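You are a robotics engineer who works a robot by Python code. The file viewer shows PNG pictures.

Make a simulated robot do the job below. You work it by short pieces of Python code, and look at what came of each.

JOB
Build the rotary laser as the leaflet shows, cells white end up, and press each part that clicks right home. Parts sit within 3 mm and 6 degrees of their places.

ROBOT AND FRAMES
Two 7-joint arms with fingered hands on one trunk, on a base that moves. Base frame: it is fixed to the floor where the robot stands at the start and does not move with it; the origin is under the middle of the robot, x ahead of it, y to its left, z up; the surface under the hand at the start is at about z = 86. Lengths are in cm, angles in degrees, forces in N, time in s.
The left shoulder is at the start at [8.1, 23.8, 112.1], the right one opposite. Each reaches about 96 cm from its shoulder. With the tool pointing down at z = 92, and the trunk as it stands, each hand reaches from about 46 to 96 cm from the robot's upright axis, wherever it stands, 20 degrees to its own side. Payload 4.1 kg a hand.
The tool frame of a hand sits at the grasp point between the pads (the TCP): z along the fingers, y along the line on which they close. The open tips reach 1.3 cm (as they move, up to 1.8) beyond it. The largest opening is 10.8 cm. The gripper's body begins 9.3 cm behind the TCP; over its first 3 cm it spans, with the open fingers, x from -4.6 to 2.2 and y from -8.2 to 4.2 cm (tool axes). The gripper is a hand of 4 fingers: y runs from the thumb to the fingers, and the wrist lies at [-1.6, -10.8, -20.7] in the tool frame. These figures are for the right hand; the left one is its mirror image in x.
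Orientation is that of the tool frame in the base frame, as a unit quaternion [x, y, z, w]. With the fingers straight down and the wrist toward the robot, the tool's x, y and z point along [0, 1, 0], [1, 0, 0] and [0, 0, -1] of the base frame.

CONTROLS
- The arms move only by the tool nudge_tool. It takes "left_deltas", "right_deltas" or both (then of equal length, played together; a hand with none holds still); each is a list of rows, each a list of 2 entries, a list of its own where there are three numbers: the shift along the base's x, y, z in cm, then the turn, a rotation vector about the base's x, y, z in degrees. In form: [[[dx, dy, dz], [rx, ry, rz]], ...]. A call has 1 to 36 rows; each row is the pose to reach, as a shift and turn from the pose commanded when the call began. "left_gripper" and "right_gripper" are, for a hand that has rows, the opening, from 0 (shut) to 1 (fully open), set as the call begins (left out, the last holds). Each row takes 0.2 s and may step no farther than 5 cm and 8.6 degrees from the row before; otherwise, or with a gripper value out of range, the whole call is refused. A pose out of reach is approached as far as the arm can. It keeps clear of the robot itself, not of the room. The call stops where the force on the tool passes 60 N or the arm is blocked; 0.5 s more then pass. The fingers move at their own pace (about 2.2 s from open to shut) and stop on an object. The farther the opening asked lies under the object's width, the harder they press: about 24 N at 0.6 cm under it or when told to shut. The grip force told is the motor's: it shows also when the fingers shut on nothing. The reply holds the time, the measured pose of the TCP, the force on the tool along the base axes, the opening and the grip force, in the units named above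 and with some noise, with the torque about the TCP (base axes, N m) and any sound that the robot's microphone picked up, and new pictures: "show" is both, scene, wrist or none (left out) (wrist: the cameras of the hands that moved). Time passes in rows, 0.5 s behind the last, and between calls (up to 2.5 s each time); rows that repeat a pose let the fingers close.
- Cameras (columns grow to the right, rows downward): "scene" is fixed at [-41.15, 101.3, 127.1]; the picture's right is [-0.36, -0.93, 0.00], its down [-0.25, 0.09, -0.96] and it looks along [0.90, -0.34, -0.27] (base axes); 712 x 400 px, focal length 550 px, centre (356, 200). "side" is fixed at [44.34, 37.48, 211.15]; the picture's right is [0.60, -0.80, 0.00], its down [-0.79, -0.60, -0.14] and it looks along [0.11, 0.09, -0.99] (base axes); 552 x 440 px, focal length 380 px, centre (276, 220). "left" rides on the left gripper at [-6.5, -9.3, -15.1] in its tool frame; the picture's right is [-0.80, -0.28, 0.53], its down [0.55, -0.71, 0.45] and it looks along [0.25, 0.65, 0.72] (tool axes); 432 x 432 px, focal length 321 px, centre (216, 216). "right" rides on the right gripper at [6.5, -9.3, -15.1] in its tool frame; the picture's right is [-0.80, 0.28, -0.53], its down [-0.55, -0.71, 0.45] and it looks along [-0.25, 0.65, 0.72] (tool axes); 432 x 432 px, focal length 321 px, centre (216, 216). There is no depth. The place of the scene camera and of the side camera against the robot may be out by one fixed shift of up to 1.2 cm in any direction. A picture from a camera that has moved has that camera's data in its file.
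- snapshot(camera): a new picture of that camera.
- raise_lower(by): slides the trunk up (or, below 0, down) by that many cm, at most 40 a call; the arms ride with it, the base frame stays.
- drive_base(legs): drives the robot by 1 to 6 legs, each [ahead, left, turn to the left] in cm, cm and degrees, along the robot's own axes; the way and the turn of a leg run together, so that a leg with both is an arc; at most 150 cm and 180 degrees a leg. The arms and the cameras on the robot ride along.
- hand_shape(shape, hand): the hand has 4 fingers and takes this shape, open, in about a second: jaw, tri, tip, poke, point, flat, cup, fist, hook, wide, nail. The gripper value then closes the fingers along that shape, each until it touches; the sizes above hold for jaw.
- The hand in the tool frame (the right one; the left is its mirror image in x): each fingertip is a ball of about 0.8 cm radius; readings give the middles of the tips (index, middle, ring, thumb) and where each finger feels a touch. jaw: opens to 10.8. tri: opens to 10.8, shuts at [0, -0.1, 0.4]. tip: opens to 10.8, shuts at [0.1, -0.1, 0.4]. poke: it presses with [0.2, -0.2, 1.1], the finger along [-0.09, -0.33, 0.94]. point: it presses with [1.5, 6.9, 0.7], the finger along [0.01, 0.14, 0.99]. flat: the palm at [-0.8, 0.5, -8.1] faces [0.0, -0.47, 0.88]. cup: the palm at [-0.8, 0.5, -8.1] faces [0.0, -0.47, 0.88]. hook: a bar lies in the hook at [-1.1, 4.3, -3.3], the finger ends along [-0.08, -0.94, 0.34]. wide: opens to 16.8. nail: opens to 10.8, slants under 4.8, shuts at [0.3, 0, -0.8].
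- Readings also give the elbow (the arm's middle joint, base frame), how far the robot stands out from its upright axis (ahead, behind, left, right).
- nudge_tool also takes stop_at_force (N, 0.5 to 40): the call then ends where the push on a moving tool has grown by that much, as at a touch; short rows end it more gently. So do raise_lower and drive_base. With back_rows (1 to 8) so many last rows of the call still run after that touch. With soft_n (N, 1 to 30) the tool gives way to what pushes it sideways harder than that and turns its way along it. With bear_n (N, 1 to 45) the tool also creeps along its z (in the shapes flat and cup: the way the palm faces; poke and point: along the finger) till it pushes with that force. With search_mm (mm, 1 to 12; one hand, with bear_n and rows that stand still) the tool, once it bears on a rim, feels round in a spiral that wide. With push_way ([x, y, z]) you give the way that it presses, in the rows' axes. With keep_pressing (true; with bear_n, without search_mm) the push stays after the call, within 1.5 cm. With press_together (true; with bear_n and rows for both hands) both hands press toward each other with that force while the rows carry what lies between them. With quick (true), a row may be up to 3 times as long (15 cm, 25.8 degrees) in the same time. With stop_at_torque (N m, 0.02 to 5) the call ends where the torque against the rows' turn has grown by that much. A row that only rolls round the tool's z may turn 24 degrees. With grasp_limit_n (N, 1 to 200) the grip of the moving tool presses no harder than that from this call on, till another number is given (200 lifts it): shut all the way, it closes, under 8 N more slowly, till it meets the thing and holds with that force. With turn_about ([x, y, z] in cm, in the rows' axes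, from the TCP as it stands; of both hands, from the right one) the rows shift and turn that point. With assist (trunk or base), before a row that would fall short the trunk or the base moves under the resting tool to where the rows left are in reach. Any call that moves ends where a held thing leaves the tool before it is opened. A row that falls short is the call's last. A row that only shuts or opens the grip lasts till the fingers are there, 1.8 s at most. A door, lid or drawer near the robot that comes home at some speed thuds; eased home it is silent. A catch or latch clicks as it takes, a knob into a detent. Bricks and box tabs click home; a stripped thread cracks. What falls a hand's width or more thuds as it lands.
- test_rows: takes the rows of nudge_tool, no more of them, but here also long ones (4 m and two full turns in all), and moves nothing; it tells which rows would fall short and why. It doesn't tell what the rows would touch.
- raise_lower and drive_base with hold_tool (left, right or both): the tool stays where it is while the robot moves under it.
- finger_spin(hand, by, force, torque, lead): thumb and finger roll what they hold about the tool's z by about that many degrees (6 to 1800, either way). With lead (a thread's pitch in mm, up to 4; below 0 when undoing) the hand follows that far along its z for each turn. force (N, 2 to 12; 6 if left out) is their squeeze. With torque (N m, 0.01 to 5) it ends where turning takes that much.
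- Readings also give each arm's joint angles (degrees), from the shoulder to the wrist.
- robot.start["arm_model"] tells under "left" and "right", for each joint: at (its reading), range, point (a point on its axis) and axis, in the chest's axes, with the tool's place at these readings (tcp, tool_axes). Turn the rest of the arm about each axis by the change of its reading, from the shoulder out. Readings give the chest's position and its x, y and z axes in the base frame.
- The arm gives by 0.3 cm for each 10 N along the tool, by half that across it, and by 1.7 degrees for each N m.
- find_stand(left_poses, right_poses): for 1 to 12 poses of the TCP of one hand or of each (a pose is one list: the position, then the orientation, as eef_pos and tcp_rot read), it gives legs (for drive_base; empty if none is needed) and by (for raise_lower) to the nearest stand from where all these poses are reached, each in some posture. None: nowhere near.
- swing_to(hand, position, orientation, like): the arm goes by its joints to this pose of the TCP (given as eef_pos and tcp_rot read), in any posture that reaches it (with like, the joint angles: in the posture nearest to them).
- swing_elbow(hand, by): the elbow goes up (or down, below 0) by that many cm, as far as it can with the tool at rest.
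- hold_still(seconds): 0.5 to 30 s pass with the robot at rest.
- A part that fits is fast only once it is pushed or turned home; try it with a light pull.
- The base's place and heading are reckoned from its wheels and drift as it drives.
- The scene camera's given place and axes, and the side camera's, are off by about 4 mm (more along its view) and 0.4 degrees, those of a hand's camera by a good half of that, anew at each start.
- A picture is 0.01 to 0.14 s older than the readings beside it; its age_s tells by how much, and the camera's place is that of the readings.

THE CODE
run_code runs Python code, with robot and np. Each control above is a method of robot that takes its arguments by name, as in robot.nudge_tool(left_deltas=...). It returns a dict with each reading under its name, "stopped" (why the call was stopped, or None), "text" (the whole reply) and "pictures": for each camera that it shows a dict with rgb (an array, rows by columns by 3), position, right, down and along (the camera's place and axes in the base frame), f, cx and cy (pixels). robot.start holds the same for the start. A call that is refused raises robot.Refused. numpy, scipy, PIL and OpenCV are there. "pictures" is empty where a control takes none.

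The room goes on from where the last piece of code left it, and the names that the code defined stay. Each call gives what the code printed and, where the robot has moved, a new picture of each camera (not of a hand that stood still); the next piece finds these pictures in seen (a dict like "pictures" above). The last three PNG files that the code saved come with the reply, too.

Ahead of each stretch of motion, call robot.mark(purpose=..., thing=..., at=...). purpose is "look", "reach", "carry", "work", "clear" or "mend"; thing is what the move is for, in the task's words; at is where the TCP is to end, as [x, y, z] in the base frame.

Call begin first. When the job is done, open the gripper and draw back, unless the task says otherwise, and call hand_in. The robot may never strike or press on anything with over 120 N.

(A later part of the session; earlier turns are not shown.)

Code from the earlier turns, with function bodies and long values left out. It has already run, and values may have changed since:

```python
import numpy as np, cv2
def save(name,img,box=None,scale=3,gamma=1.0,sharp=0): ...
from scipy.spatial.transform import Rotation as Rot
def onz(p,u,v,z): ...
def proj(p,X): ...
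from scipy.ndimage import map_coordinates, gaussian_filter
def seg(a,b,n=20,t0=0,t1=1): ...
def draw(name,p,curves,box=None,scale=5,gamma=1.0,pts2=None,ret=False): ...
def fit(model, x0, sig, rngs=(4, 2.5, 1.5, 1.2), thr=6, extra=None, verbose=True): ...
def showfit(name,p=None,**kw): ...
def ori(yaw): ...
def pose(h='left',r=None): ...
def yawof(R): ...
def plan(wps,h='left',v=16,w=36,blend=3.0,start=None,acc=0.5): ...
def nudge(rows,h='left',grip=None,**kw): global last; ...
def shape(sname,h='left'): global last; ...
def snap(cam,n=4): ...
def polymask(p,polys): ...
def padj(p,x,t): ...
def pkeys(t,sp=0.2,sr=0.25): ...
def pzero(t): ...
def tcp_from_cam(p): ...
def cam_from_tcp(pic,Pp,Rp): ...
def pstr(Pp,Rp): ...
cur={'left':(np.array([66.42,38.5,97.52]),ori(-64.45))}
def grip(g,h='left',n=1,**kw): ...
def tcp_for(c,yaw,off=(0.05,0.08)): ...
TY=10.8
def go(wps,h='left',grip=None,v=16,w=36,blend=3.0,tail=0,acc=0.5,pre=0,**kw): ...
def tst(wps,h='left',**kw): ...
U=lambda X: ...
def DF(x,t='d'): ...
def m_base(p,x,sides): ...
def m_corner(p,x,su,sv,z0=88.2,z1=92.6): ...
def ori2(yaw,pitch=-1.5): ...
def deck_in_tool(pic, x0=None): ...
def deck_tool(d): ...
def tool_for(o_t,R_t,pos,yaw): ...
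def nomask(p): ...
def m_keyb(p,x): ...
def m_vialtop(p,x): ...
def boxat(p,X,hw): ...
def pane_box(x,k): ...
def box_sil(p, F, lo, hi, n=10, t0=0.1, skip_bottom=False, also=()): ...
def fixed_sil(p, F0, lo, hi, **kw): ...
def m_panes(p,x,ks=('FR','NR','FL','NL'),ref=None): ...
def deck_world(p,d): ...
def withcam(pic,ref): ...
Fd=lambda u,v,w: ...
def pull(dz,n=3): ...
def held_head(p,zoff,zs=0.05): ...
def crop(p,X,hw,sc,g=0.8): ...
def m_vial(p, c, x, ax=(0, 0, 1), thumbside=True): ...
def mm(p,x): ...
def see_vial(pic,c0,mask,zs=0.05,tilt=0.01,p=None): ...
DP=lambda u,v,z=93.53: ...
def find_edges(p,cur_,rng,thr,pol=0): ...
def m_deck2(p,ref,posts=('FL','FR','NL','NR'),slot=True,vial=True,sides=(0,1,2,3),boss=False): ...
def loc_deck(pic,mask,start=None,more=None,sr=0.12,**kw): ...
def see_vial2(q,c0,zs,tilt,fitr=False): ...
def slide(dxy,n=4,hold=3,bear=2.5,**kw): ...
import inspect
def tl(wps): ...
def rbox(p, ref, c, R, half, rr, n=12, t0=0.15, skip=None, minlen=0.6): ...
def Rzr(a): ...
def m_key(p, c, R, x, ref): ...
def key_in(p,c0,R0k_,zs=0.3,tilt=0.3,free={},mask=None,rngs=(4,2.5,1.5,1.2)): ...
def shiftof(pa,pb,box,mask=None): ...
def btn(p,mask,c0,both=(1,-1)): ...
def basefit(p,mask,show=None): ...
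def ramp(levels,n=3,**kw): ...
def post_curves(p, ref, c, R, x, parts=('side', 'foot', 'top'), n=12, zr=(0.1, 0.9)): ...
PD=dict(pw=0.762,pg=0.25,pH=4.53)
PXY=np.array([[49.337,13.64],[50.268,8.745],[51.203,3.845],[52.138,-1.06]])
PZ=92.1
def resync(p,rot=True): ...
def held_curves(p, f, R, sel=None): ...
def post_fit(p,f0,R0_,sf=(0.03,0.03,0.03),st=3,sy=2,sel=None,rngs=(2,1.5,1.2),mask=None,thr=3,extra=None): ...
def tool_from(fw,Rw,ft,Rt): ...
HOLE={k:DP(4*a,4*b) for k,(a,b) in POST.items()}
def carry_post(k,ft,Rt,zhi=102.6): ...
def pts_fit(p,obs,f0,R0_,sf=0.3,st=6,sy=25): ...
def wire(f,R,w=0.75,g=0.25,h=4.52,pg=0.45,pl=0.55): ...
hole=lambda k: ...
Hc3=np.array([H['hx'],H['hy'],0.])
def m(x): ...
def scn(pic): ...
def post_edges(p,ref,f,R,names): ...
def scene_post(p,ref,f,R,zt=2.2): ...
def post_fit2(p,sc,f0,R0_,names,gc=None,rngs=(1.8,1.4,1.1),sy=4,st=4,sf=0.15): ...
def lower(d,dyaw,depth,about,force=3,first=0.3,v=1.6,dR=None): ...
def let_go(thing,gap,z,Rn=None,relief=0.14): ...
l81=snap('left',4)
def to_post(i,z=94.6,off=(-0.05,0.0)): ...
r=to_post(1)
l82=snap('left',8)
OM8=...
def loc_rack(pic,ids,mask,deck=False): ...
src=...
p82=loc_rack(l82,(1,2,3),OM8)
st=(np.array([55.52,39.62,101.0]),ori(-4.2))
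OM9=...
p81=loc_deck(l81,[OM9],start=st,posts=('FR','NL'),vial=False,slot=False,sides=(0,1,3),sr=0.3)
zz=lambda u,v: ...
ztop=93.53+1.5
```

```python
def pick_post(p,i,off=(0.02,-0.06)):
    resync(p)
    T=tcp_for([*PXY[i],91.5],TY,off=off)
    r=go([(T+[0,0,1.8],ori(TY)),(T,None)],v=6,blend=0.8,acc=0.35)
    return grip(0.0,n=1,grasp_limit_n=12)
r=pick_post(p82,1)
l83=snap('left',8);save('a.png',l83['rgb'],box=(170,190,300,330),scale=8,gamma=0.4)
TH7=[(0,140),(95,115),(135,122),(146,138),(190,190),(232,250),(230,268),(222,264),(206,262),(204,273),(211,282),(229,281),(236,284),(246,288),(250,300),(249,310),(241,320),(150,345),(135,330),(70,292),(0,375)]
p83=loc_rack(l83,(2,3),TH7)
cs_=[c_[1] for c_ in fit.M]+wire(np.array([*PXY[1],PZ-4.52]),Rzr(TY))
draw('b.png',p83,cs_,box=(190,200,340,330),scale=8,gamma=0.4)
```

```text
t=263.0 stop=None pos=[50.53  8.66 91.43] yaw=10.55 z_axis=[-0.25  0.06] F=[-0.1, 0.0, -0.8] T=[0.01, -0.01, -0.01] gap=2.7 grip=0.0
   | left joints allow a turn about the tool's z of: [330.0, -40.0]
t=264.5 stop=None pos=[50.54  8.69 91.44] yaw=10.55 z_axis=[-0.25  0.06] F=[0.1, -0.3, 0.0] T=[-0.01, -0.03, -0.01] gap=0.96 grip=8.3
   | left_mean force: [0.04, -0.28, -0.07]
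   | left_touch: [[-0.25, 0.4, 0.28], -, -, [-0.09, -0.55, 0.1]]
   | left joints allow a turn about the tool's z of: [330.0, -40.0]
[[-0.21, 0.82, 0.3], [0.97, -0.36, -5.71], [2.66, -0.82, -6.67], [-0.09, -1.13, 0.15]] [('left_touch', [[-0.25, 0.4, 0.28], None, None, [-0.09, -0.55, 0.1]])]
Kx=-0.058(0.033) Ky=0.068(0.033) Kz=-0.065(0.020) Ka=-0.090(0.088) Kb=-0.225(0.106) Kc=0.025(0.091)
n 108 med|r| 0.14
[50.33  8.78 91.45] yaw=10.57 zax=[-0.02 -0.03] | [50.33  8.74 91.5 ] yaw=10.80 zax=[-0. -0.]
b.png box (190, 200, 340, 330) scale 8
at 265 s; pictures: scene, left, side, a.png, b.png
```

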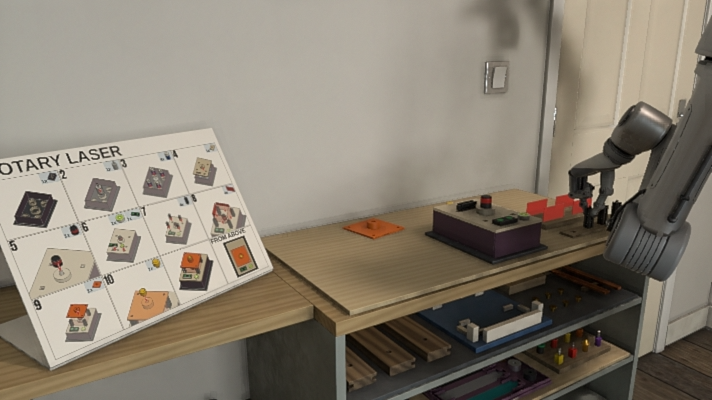

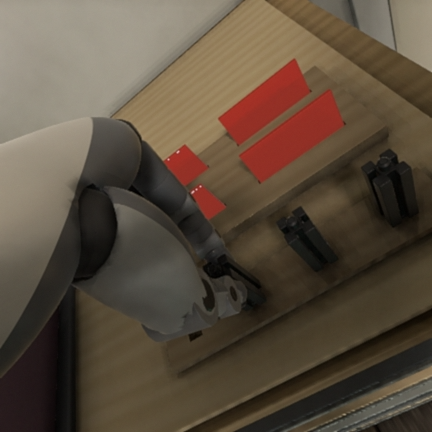

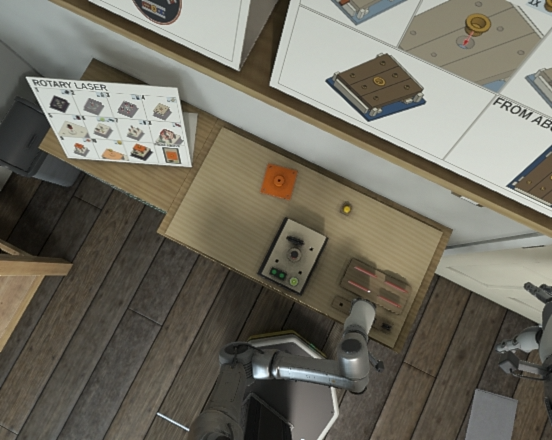

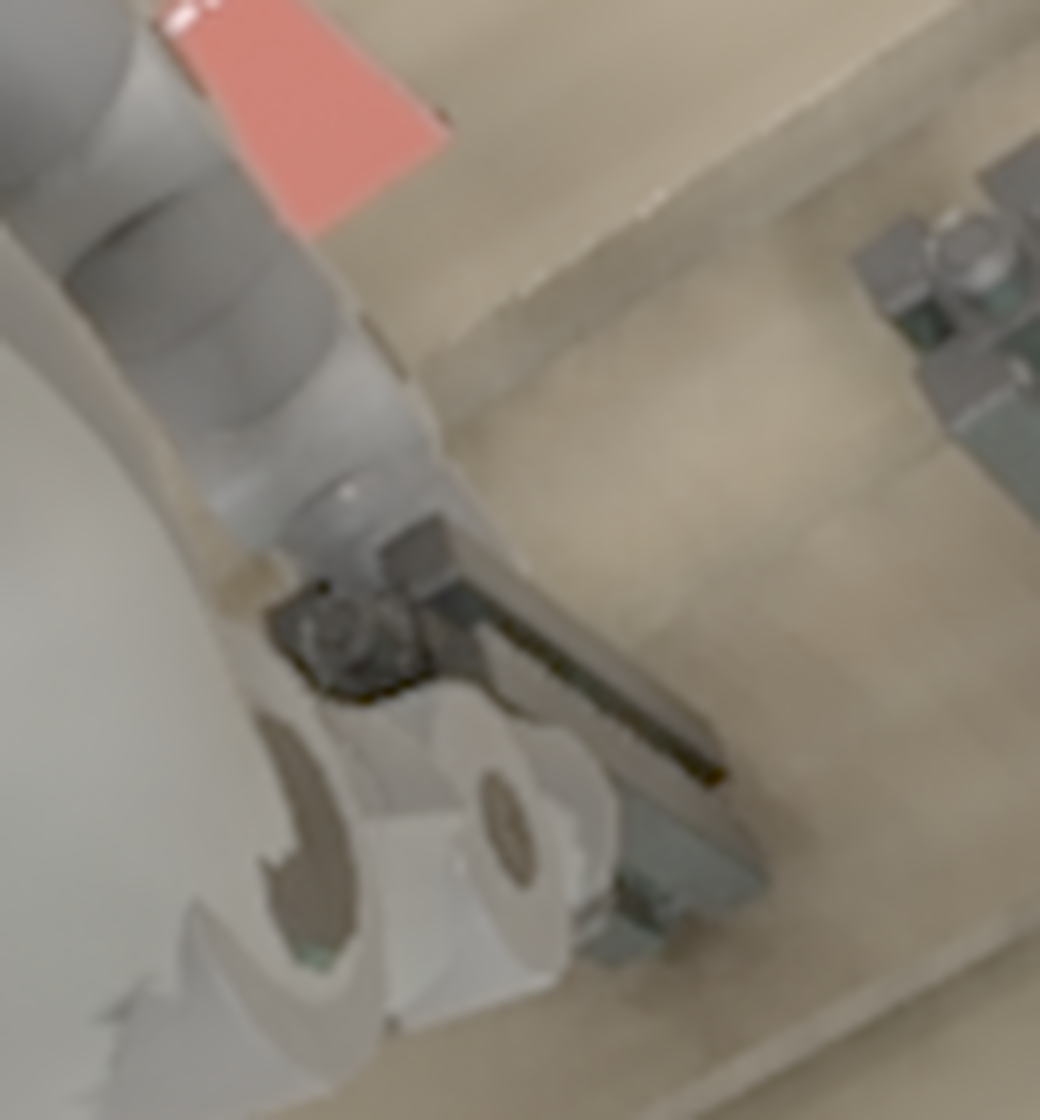

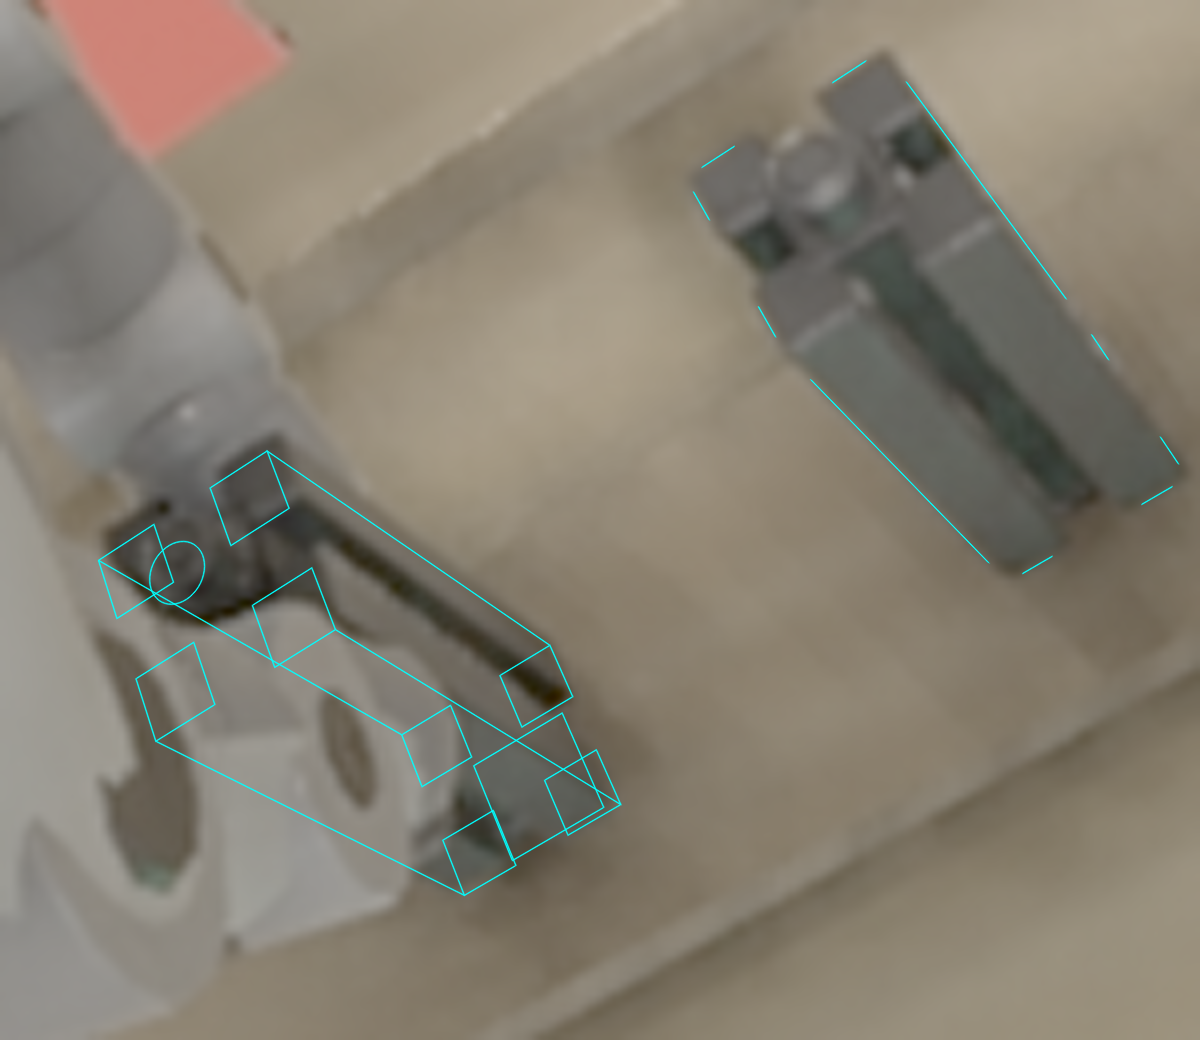

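```python
def post_edges(p,ref,f,R,names):
    w,g,h=0.75,0.215,4.52;F=lambda a,b,z:f+R.apply([a,b,z]);V=lambda a,b,t0,t1,n=12:seg(F(a,b,h),F(a,b,0),n,t0,t1)
    C={'sil':lambda:V(w,-w,0.62,0.92,8),'silL':lambda:V(w,-w,0.1,0.92,16),'g1':lambda:V(g,-w,0.15,0.92),'g2':lambda:V(-g,-w,0.15,0.92),'cor':lambda:V(-w+.015,-w+.015,0.55,0.92),'sil2':lambda:V(-w,w,0.8,0.95,6),
       'f1':lambda:seg(F(-w,-w,0),F(-w,-g,0),6,0.2,0.8),'f4':lambda:seg(F(-w,w,0),F(-w,g,0),6,0.15,0.6),'f2':lambda:seg(F(-w,-w,0),F(-g,-w,0),6,0.2,0.8),'f3':lambda:seg(F(w,-w,0),F(g,-w,0),6,0.2,0.8),
       't1':lambda:seg(F(w,-w,h),F(w,-g,h),6,0.2,0.7),'t4':lambda:seg(F(w,w,h),F(w,g,h),6,0.2,0.7),'t5':lambda:seg(F(w,g+0.03,h),F(w,g+0.03,h)+R.apply([-0.5,0,0]),6,0.2,0.7),'t6':lambda:seg(F(w,-g-0.03,h),F(w,-g-0.03,h)+R.apply([-0.5,0,0]),6,0.2,0.7),
       't2':lambda:seg(F(g,-w,h),F(g,-g,h),6,0.15,0.6),'t3':lambda:seg(F(-g,-w,h),F(-g,-g,h),6,0.15,0.6)}
    return [(p,C[k]()) for k in names]
NT=('silL','g1','g2','cor','f1','f4','f2','t1','t4','t6','t2')
f,R,ft,Rt=post_fit2(p83,None,np.array([*PXY[1],PZ-4.52+0.02]),Rot.from_rotvec(np.radians([1.0,1.2,0]))*Rzr(TY),NT,sf=0.035,sy=2,st=2)
showfit('a.png',p=post_fit2.q,box=(190,240,280,325),scale=12,gamma=0.4)
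resync(p83)
r=carry_post('NR',ft,Rt,zhi=101.0)
l84=snap('left',8);sc22=snap('scene',8)
save('b.png',l84['rgb'],scale=2.5,gamma=0.7);save('c.png',l84['rgb'],box=(190,240,290,335),scale=11,gamma=0.4)
```

```text
x=50.274(0.014) y=8.728(0.013) z=87.606(0.031) ra=-0.257(0.261) rb=0.957(0.222) rc=-2.606(0.461) so=0.000(0.020)
n 91 med|r| 0.15
foot in tool [-0.04 -0.06  3.85] top in tool [-0.14  0.09 -0.67] up in tool [-1.22  1.9 ] a in tool x -2.37
world foot [50.27  8.73 87.61] peg end [50.25  8.74 87.06] up (x,y) [ 2.12 -0.82] yaw 8.2
a.png box (190, 240, 280, 325) scale 12
10 every row is in reach
t=265.8 stop=None pos=[50.58  8.71 92.61] yaw=10.55 z_axis=[-0.25  0.06] F=[-0.4, -0.2, -0.2] T=[-0.01, 0.02, 0.02] gap=0.5 grip=12.2
   | left_touch: [[-0.13, 0.38, 0.26], -, -, [-0.1, -0.61, 0.19]]
   | left joints allow a turn about the tool's z of: [330.0, -40.0]
t=269.5 stop=None pos=[49.44 30.34 98.6 ] yaw=13.25 z_axis=[ 1.86 -0.6 ] F=[-0.1, 0.2, 0.3] T=[0.0, 0.02, 0.04] gap=0.54 grip=12.0
   | left_touch: [[-0.23, 0.31, 0.3], -, -, [-0.15, -0.47, 0.22]]
   | left joints allow a turn about the tool's z of: [270.0, -60.0]
at 270 s; pictures: scene, left, side, a.png, b.png, c.png
```

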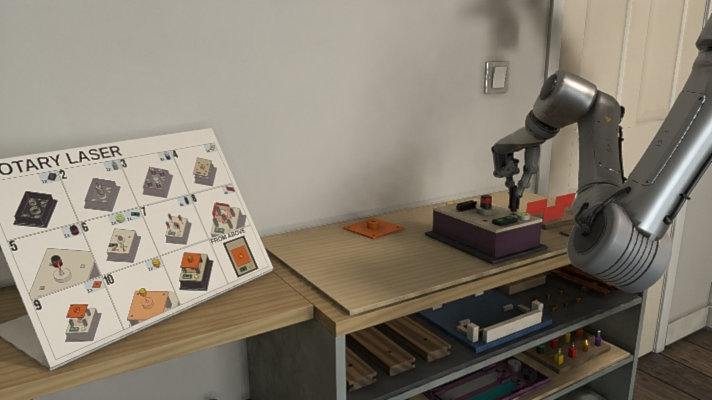

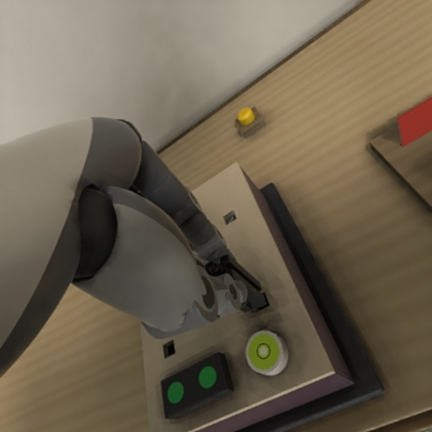

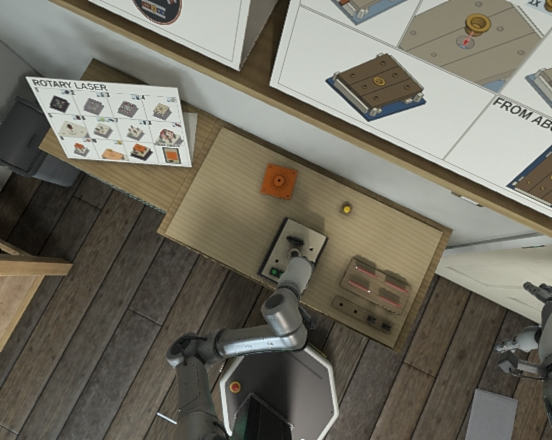

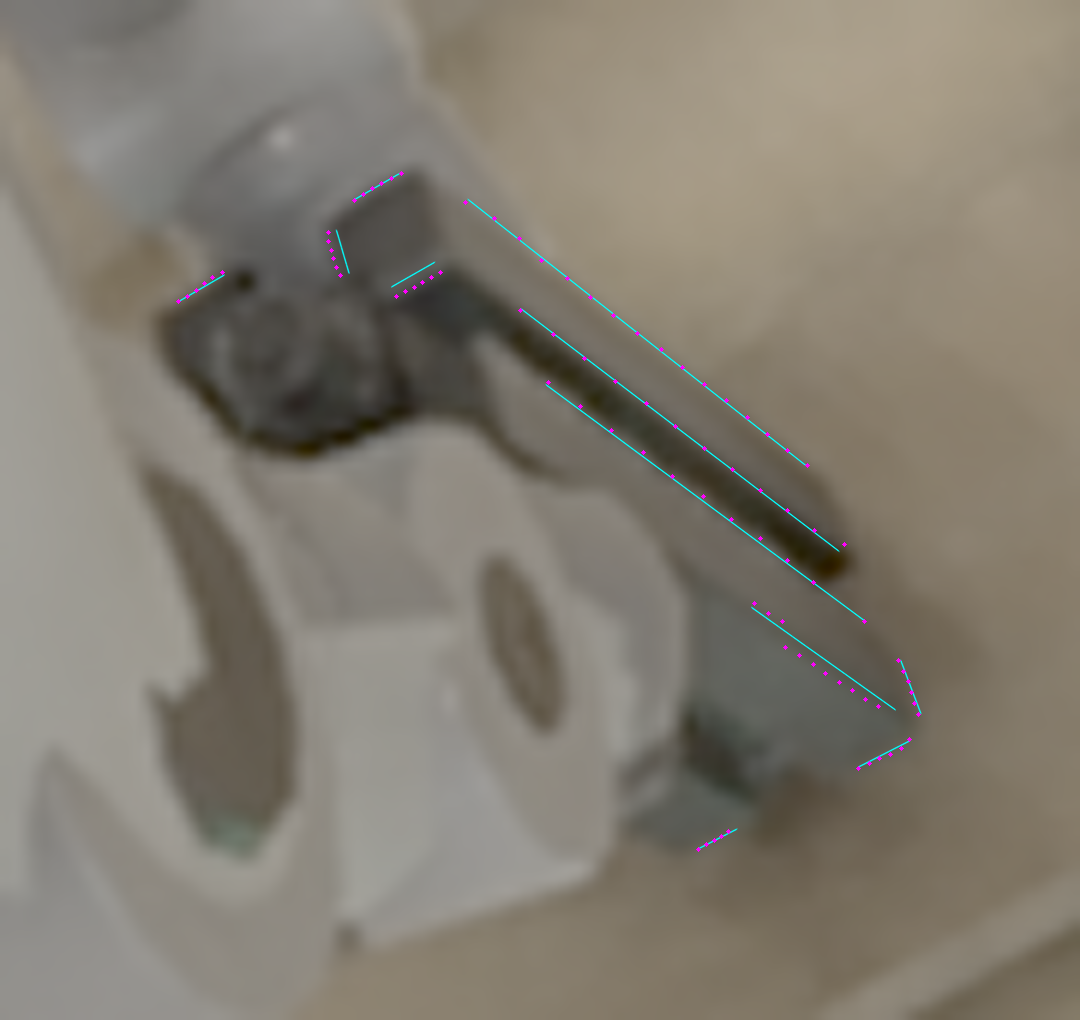

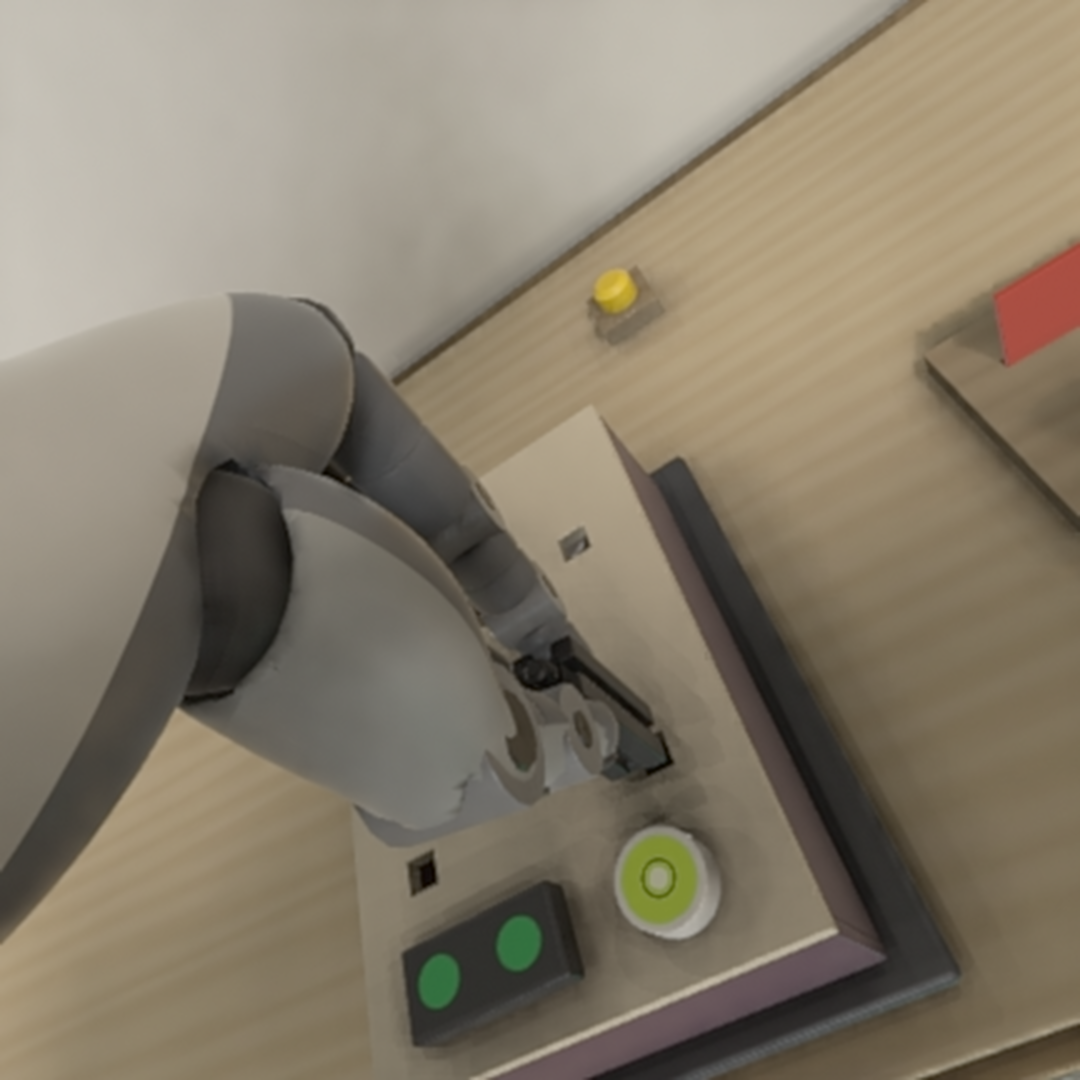

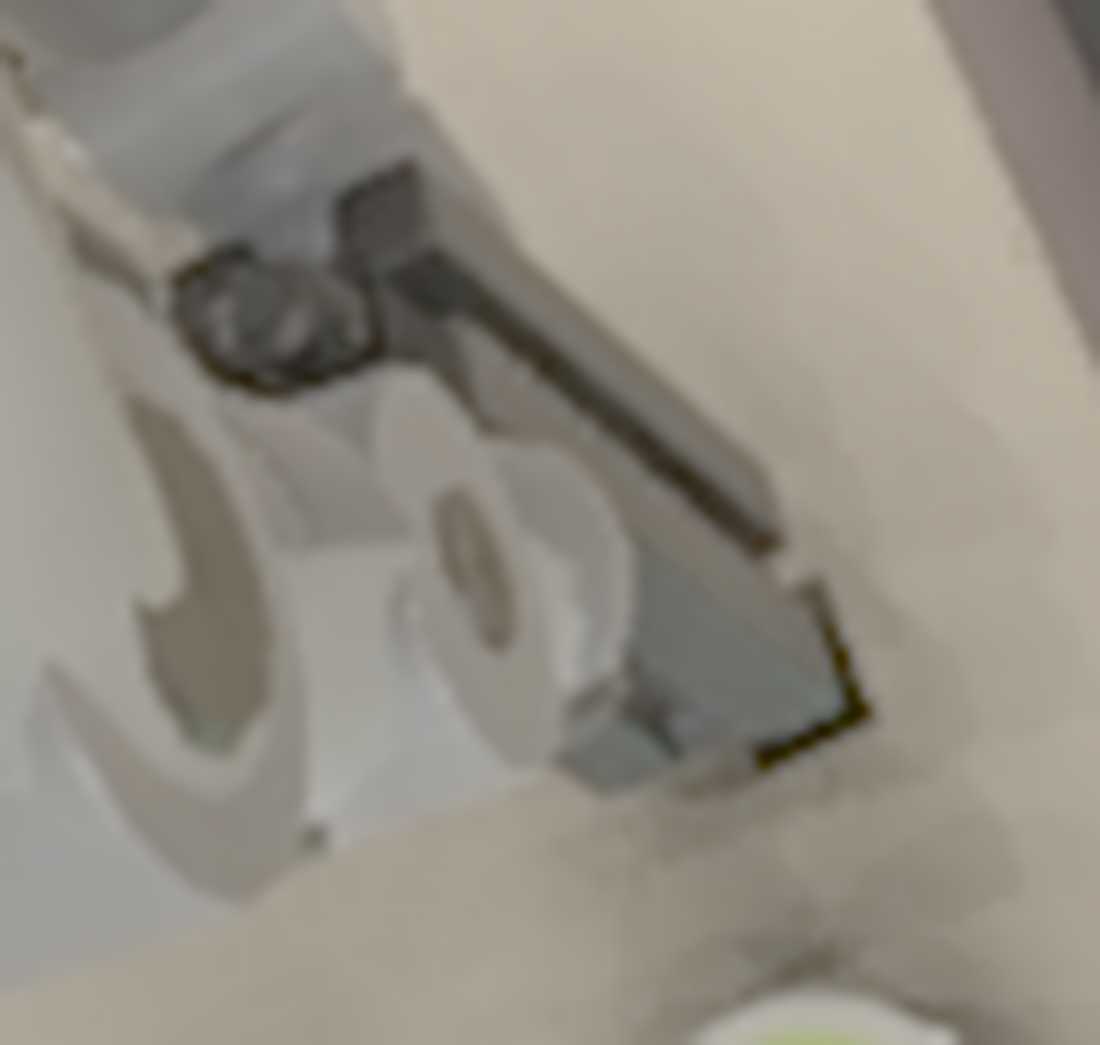

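```python
HP8=[(0,140),(95,115),(135,122),(146,138),(195,185),(236,260),(272,290),(272,310),(244,316),(215,325),(150,345),(135,325),(70,292),(0,375)]
def look_post(pic,sc,ft,Rt,k,posts,sides,names=NT,extra_mask=[],gc=None,show=True):
    st=(cur['left'][0],pose()[1])
    p=loc_deck(pic,[HP8]+extra_mask,start=st,posts=posts,vial=False,slot=False,sides=sides,sr=0.25,boss=False)
    if show: showfit('b.png',box=(110,110,432,432),scale=3.2,gamma=0.6)
    Pp,Rp=tcp_from_cam(p)
    f,R,ft2,Rt2=post_fit2(p,sc,Pp+Rp.apply(ft),Rp*Rt,names,gc=gc,sy=3,st=3,sf=0.12)
    if show:
        im=draw('a.png',post_fit2.q,[m_[1] for m_ in fit.M if m_[0] is post_fit2.q]+[hole(k)],box=(190,240,290,335),scale=11,gamma=0.4,pts2=np.vstack([e_[0][e_[2]] for m_,e_ in zip(fit.M,fit.E) if m_[0] is post_fit2.q]))
        if sc is not None:
            uv=proj(post_fit2.s,f[None])[0].astype(int);showfit('c.png',p=post_fit2.s,box=(uv[0]-17,uv[1]-25,uv[0]+18,uv[1]+10),scale=24,gamma=0.6)
    print('hole',HOLE[k],'peg end off',(f-R.apply([0,0,0.58])-HOLE[k]))
    return p,f,R,ft2,Rt2
NT=('silL','g1','g2','f1','f4','f3','t1','t4')
p84,f,R,ft,Rt=look_post(l84,sc22,ft,Rt,'NR',('FR','NL'),(0,1,2,3))
```

```text
Kx=0.005(0.035) Ky=-0.051(0.053) Kz=0.021(0.061) Ka=-0.079(0.159) Kb=-0.021(0.097) Kc=-0.139(0.051)
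n 117 med|r| 0.08
vision TCP [49.18 30.38 98.64] yaw=13.11 zax=[ 1.88 -0.68]  | cur [49.15 30.47 98.63] yaw=13.25 zax=[ 1.86 -0.6 ]
b.png box (110, 110, 432, 432) scale 3.2
x=49.199(0.018) y=30.356(0.016) z=94.743(0.044) ra=1.817(0.285) rb=0.855(0.304) rc=-2.052(0.432) so=-0.007(0.019)
n 106 med|r| 0.13
foot in tool [ 0.05 -0.11  3.89] top in tool [-0.21  0.07 -0.61] up in tool [-3.2   2.28] a in tool x -4.39
world foot [49.2  30.36 94.74] peg end [49.19 30.37 94.19] up (x,y) [ 1.06 -1.91] yaw 8.67
a.png box (190, 240, 290, 335) scale 11
c.png box (np.int64(496), np.int64(183), np.int64(531), np.int64(218)) scale 24
hole [49.25 30.36 93.53] peg end off [-0.06  0.01  0.63]
at 270 s; pictures: b.png, a.png, c.png
```

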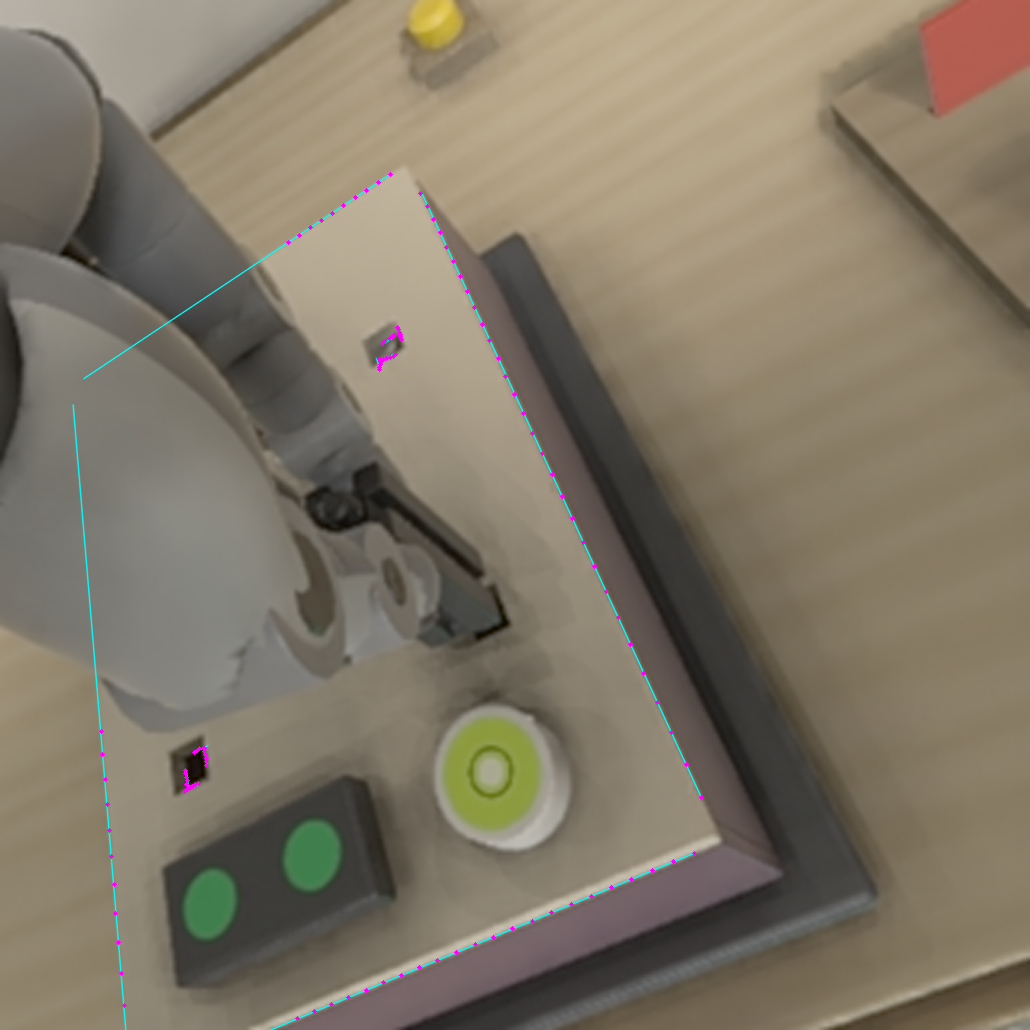

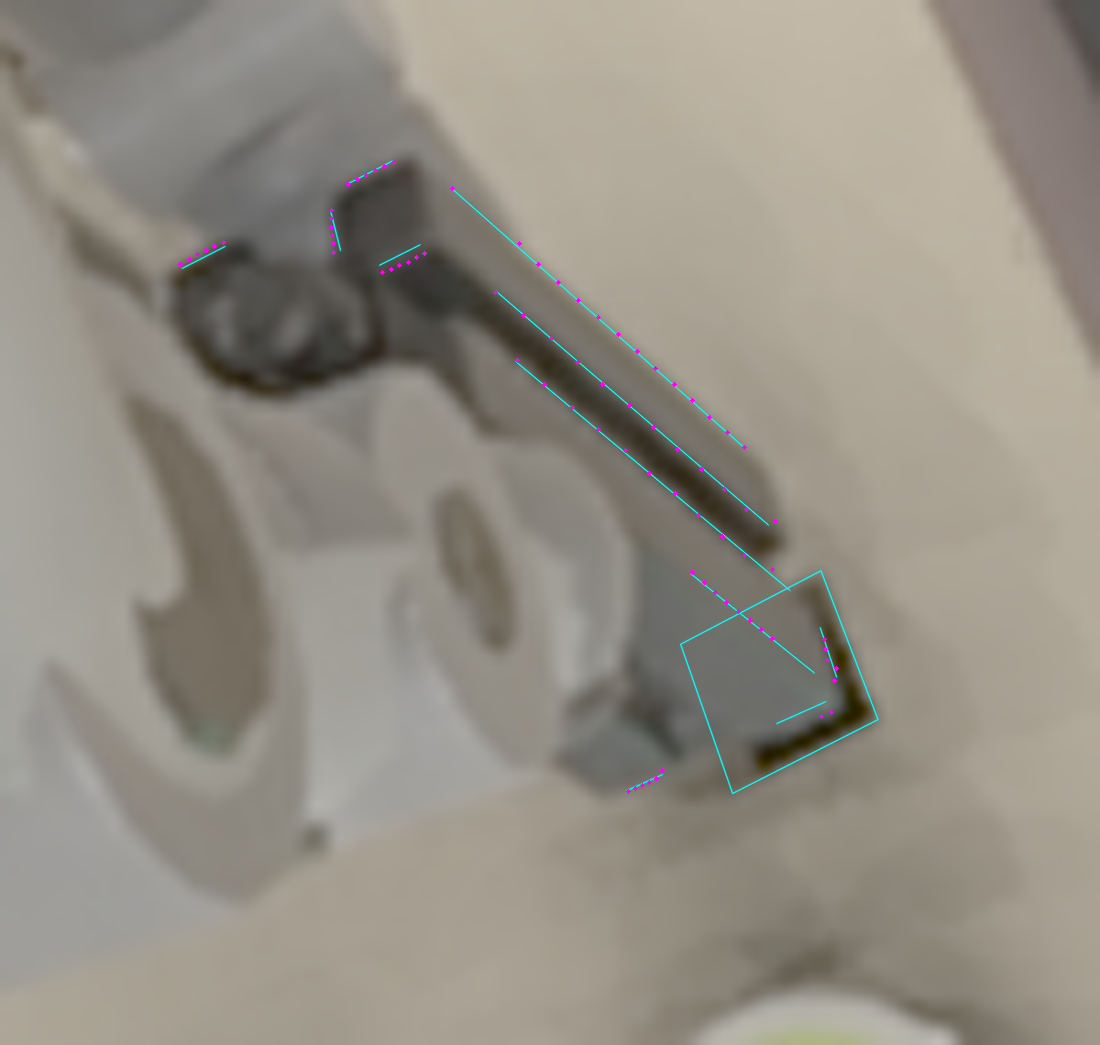

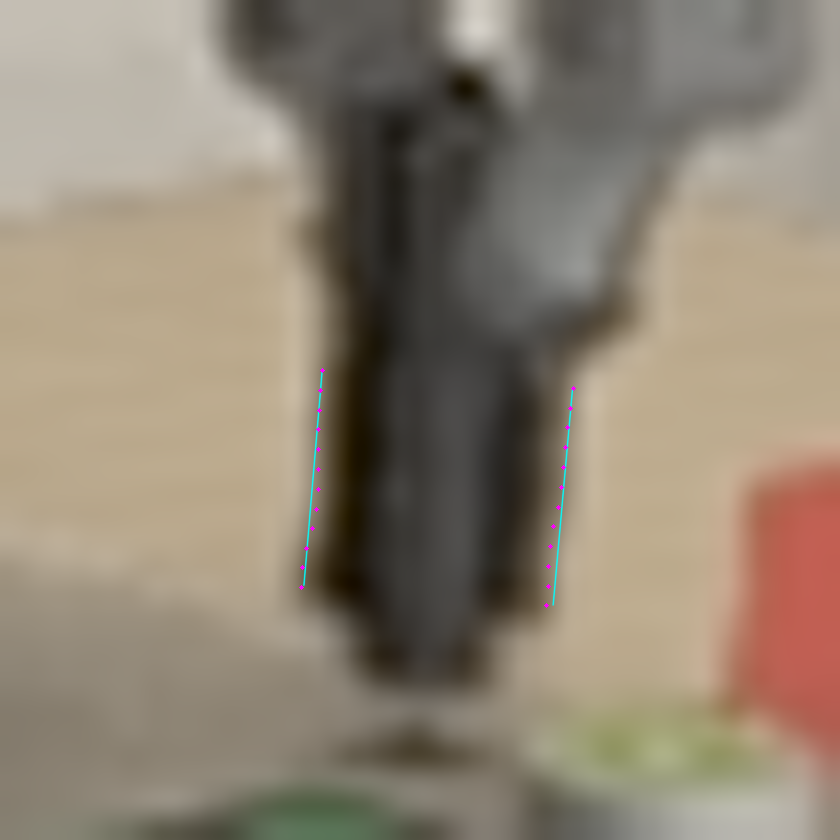

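```python
def seat_post(p,f,R,k,gy=0.7,gt=0.85):
    resync(p,rot=False)
    up=R.apply([0,0,1]);pe=f-up*0.58;yw=np.degrees(np.arctan2(*R.apply([1,0,0])[1::-1]))
    dy=((TY-yw+45)%90-45)*gy
    dR=Rot.from_rotvec(np.cross(up,[0,0,1])*gt)
    return lower((HOLE[k]-pe)[:2],dy,f[2]-93.53+0.1,pe,dR=dR,first=max(0.1,pe[2]-93.53-0.25))
r=seat_post(p84,f,R,'NR')
l85=snap('left',6);sc23=snap('scene',6)
p85,f,R,ft,Rt=look_post(l85,sc23,ft,Rt,'NR',('FR','NL'),(0,1,2,3),names=NT)
```

```text
t=271.6 stop=stopped in row 6 (left hand): the force on the tool changed by as much as was asked; the commanded pose now lies on the row's line, as far along as the tool got pos=[49.3  30.59 97.37] yaw=14.93 z_axis=[ 2.52 -2.37] F=[1.9, -0.7, -0.5] T=[0.02, 0.01, -0.02] gap=0.57 grip=12.1
   | left_touch: [[-0.19, 0.47, 0.3], -, -, [-0.16, -0.55, 0.23]]
   | left joints allow a turn about the tool's z of: [270.0, -60.0]
   | heard: snap
   | stopped in row 6 (left hand): the force on the tool changed by as much as was asked; the commanded pose now lies on the row's line, as far along as the tool got
went down 1.23 snap
Kx=-0.100(0.032) Ky=0.074(0.049) Kz=0.046(0.061) Ka=-0.177(0.157) Kb=-0.255(0.095) Kc=-0.145(0.048)
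n 108 med|r| 0.07
vision TCP [49.16 30.5  97.46] yaw=14.79 zax=[ 2.76 -2.55]  | cur [49.17 30.5  97.41] yaw=14.93 zax=[ 2.52 -2.37]
b.png box (110, 110, 432, 432) scale 3.2
x=49.257(0.017) y=30.346(0.016) z=93.511(0.041) ra=-0.174(0.279) rb=0.510(0.243) rc=-1.785(0.461) so=-0.006(0.019)
n 92 med|r| 0.1
foot in tool [ 0.04 -0.08  3.96] top in tool [-0.21  0.14 -0.55] up in tool [-3.17  2.82] a in tool x -6.14
world foot [49.26 30.35 93.51] peg end [49.25 30.34 92.96] up (x,y) [0.77 0.2 ] yaw 8.48
a.png box (190, 240, 290, 335) scale 11
c.png box (np.int64(496), np.int64(189), np.int64(531), np.int64(224)) scale 24
hole [49.25 30.36 93.53] peg end off [ 0.   -0.02 -0.6 ]
at 272 s; pictures: scene, left, side, b.png, a.png, c.png
```

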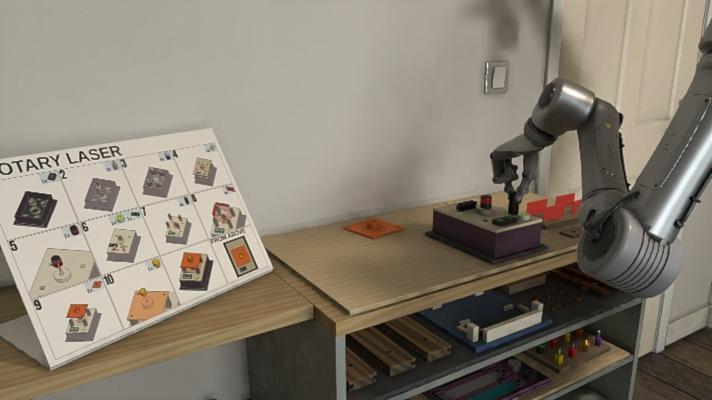

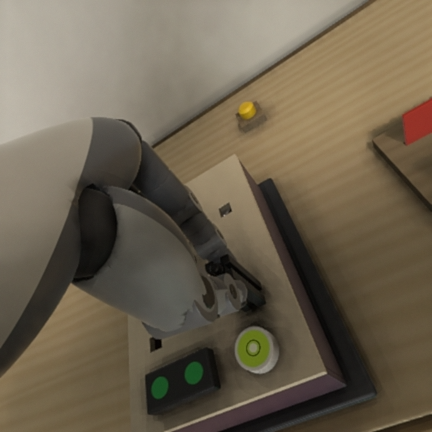

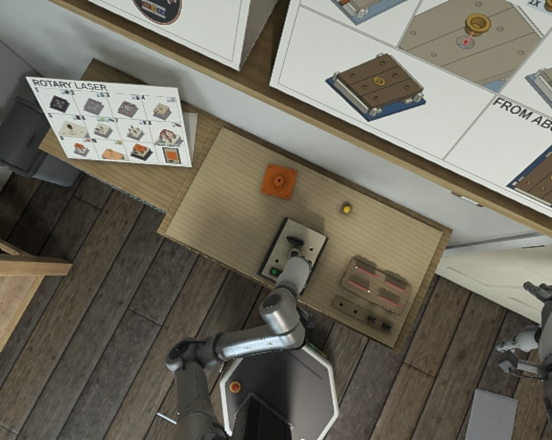

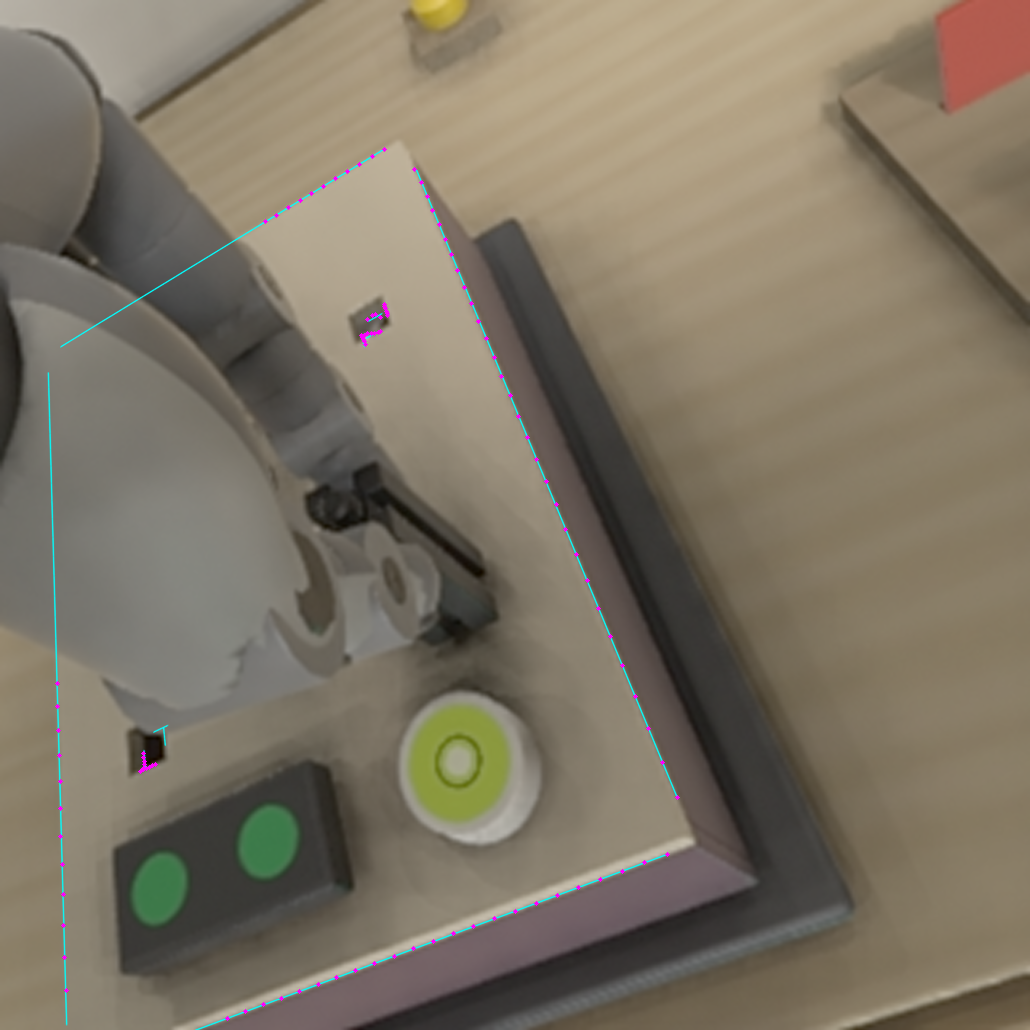

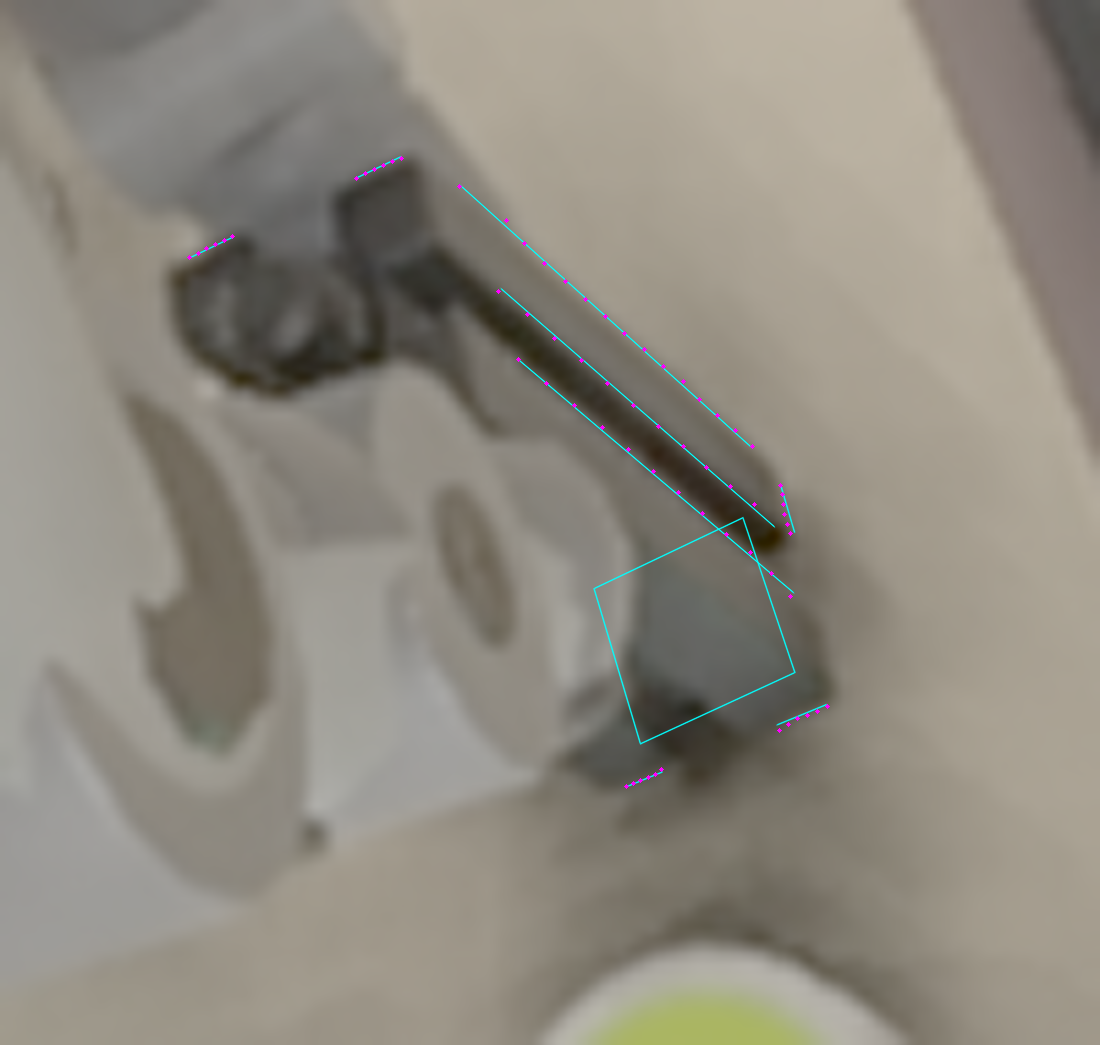

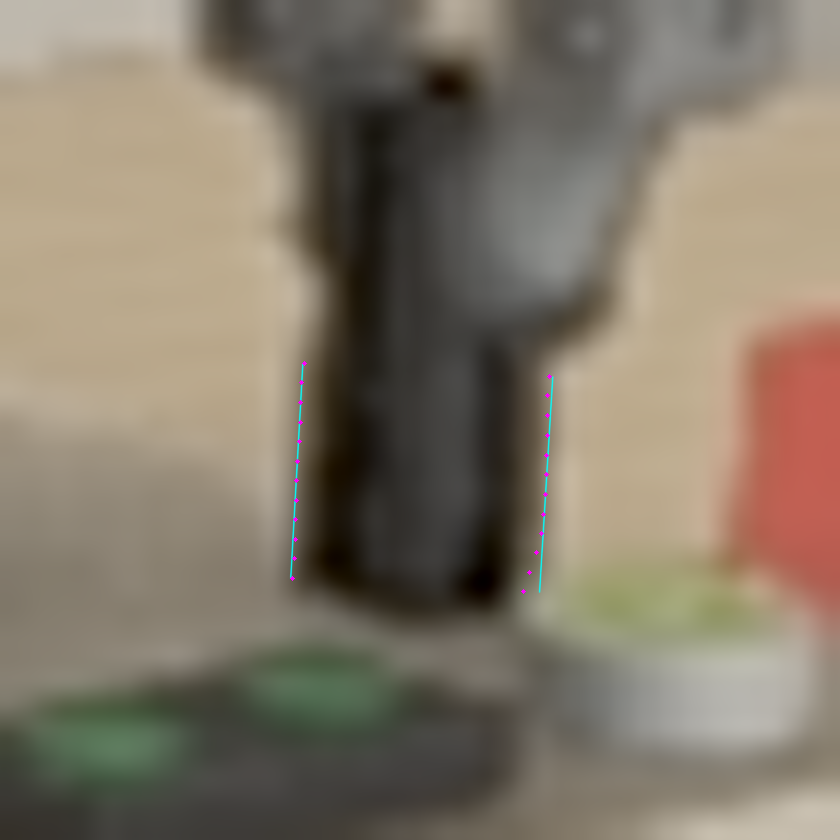

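```python
resync(p85,rot=False)
robot.mark(purpose="work",thing="post",at=[float(t) for t in cur['left'][0]])
def step(d,n=3,hold=1,**kw):
    d=np.array(d,float)
    rows=[[[float(t*min(1,(i+1)/n)) for t in d],[0.,0,0]] for i in range(n+hold)]
    r=nudge(rows,**kw);cur['left']=(cur['left'][0]+d,cur['left'][1]);print('   heard',r.get('heard'));return r
r=step((0.07,0,0.1),n=2,hold=2)
robot.mark(purpose="clear",thing="post",at=[float(t) for t in cur['left'][0]+[0,0,3.5]])
if not r.get('heard'):
    r=step((0,0,-0.1),n=1,hold=3,grasp_limit_n=3)
    print(r['left_fingertips'])
```

```text
t=272.9 stop=None pos=[49.35 30.6  97.39] yaw=14.93 z_axis=[ 2.52 -2.37] F=[-1.2, 0.9, -2.3] T=[-0.01, 0.02, -0.01] gap=0.57 grip=12.0
   | left_mean force: [-1.53, 0.46, -1.96]
   | left_touch: [[-0.17, 0.44, 0.24], -, -, [-0.08, -0.72, 0.16]]
   | left joints allow a turn about the tool's z of: [270.0, -60.0]
   heard None
t=274.2 stop=None pos=[49.46 30.58 97.42] yaw=14.85 z_axis=[ 2.78 -2.58] F=[0.0, -0.2, 3.1] T=[-0.05, 0.02, -0.02] gap=0.4 grip=3.6
   | left_mean force: [-0.48, -0.33, 1.89]
   | left_touch: [[-0.18, 0.56, 0.22], -, -, [-0.06, -0.55, 0.15]]
   | left joints allow a turn about the tool's z of: [270.0, -60.0]
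   | heard: pop
   heard pop
[[-0.09, 0.82, 0.38], [0.84, -0.37, -5.91], [2.74, -0.53, -6.7], [0.05, -1.2, 0.33]]
at 274 s; pictures: scene, side
```

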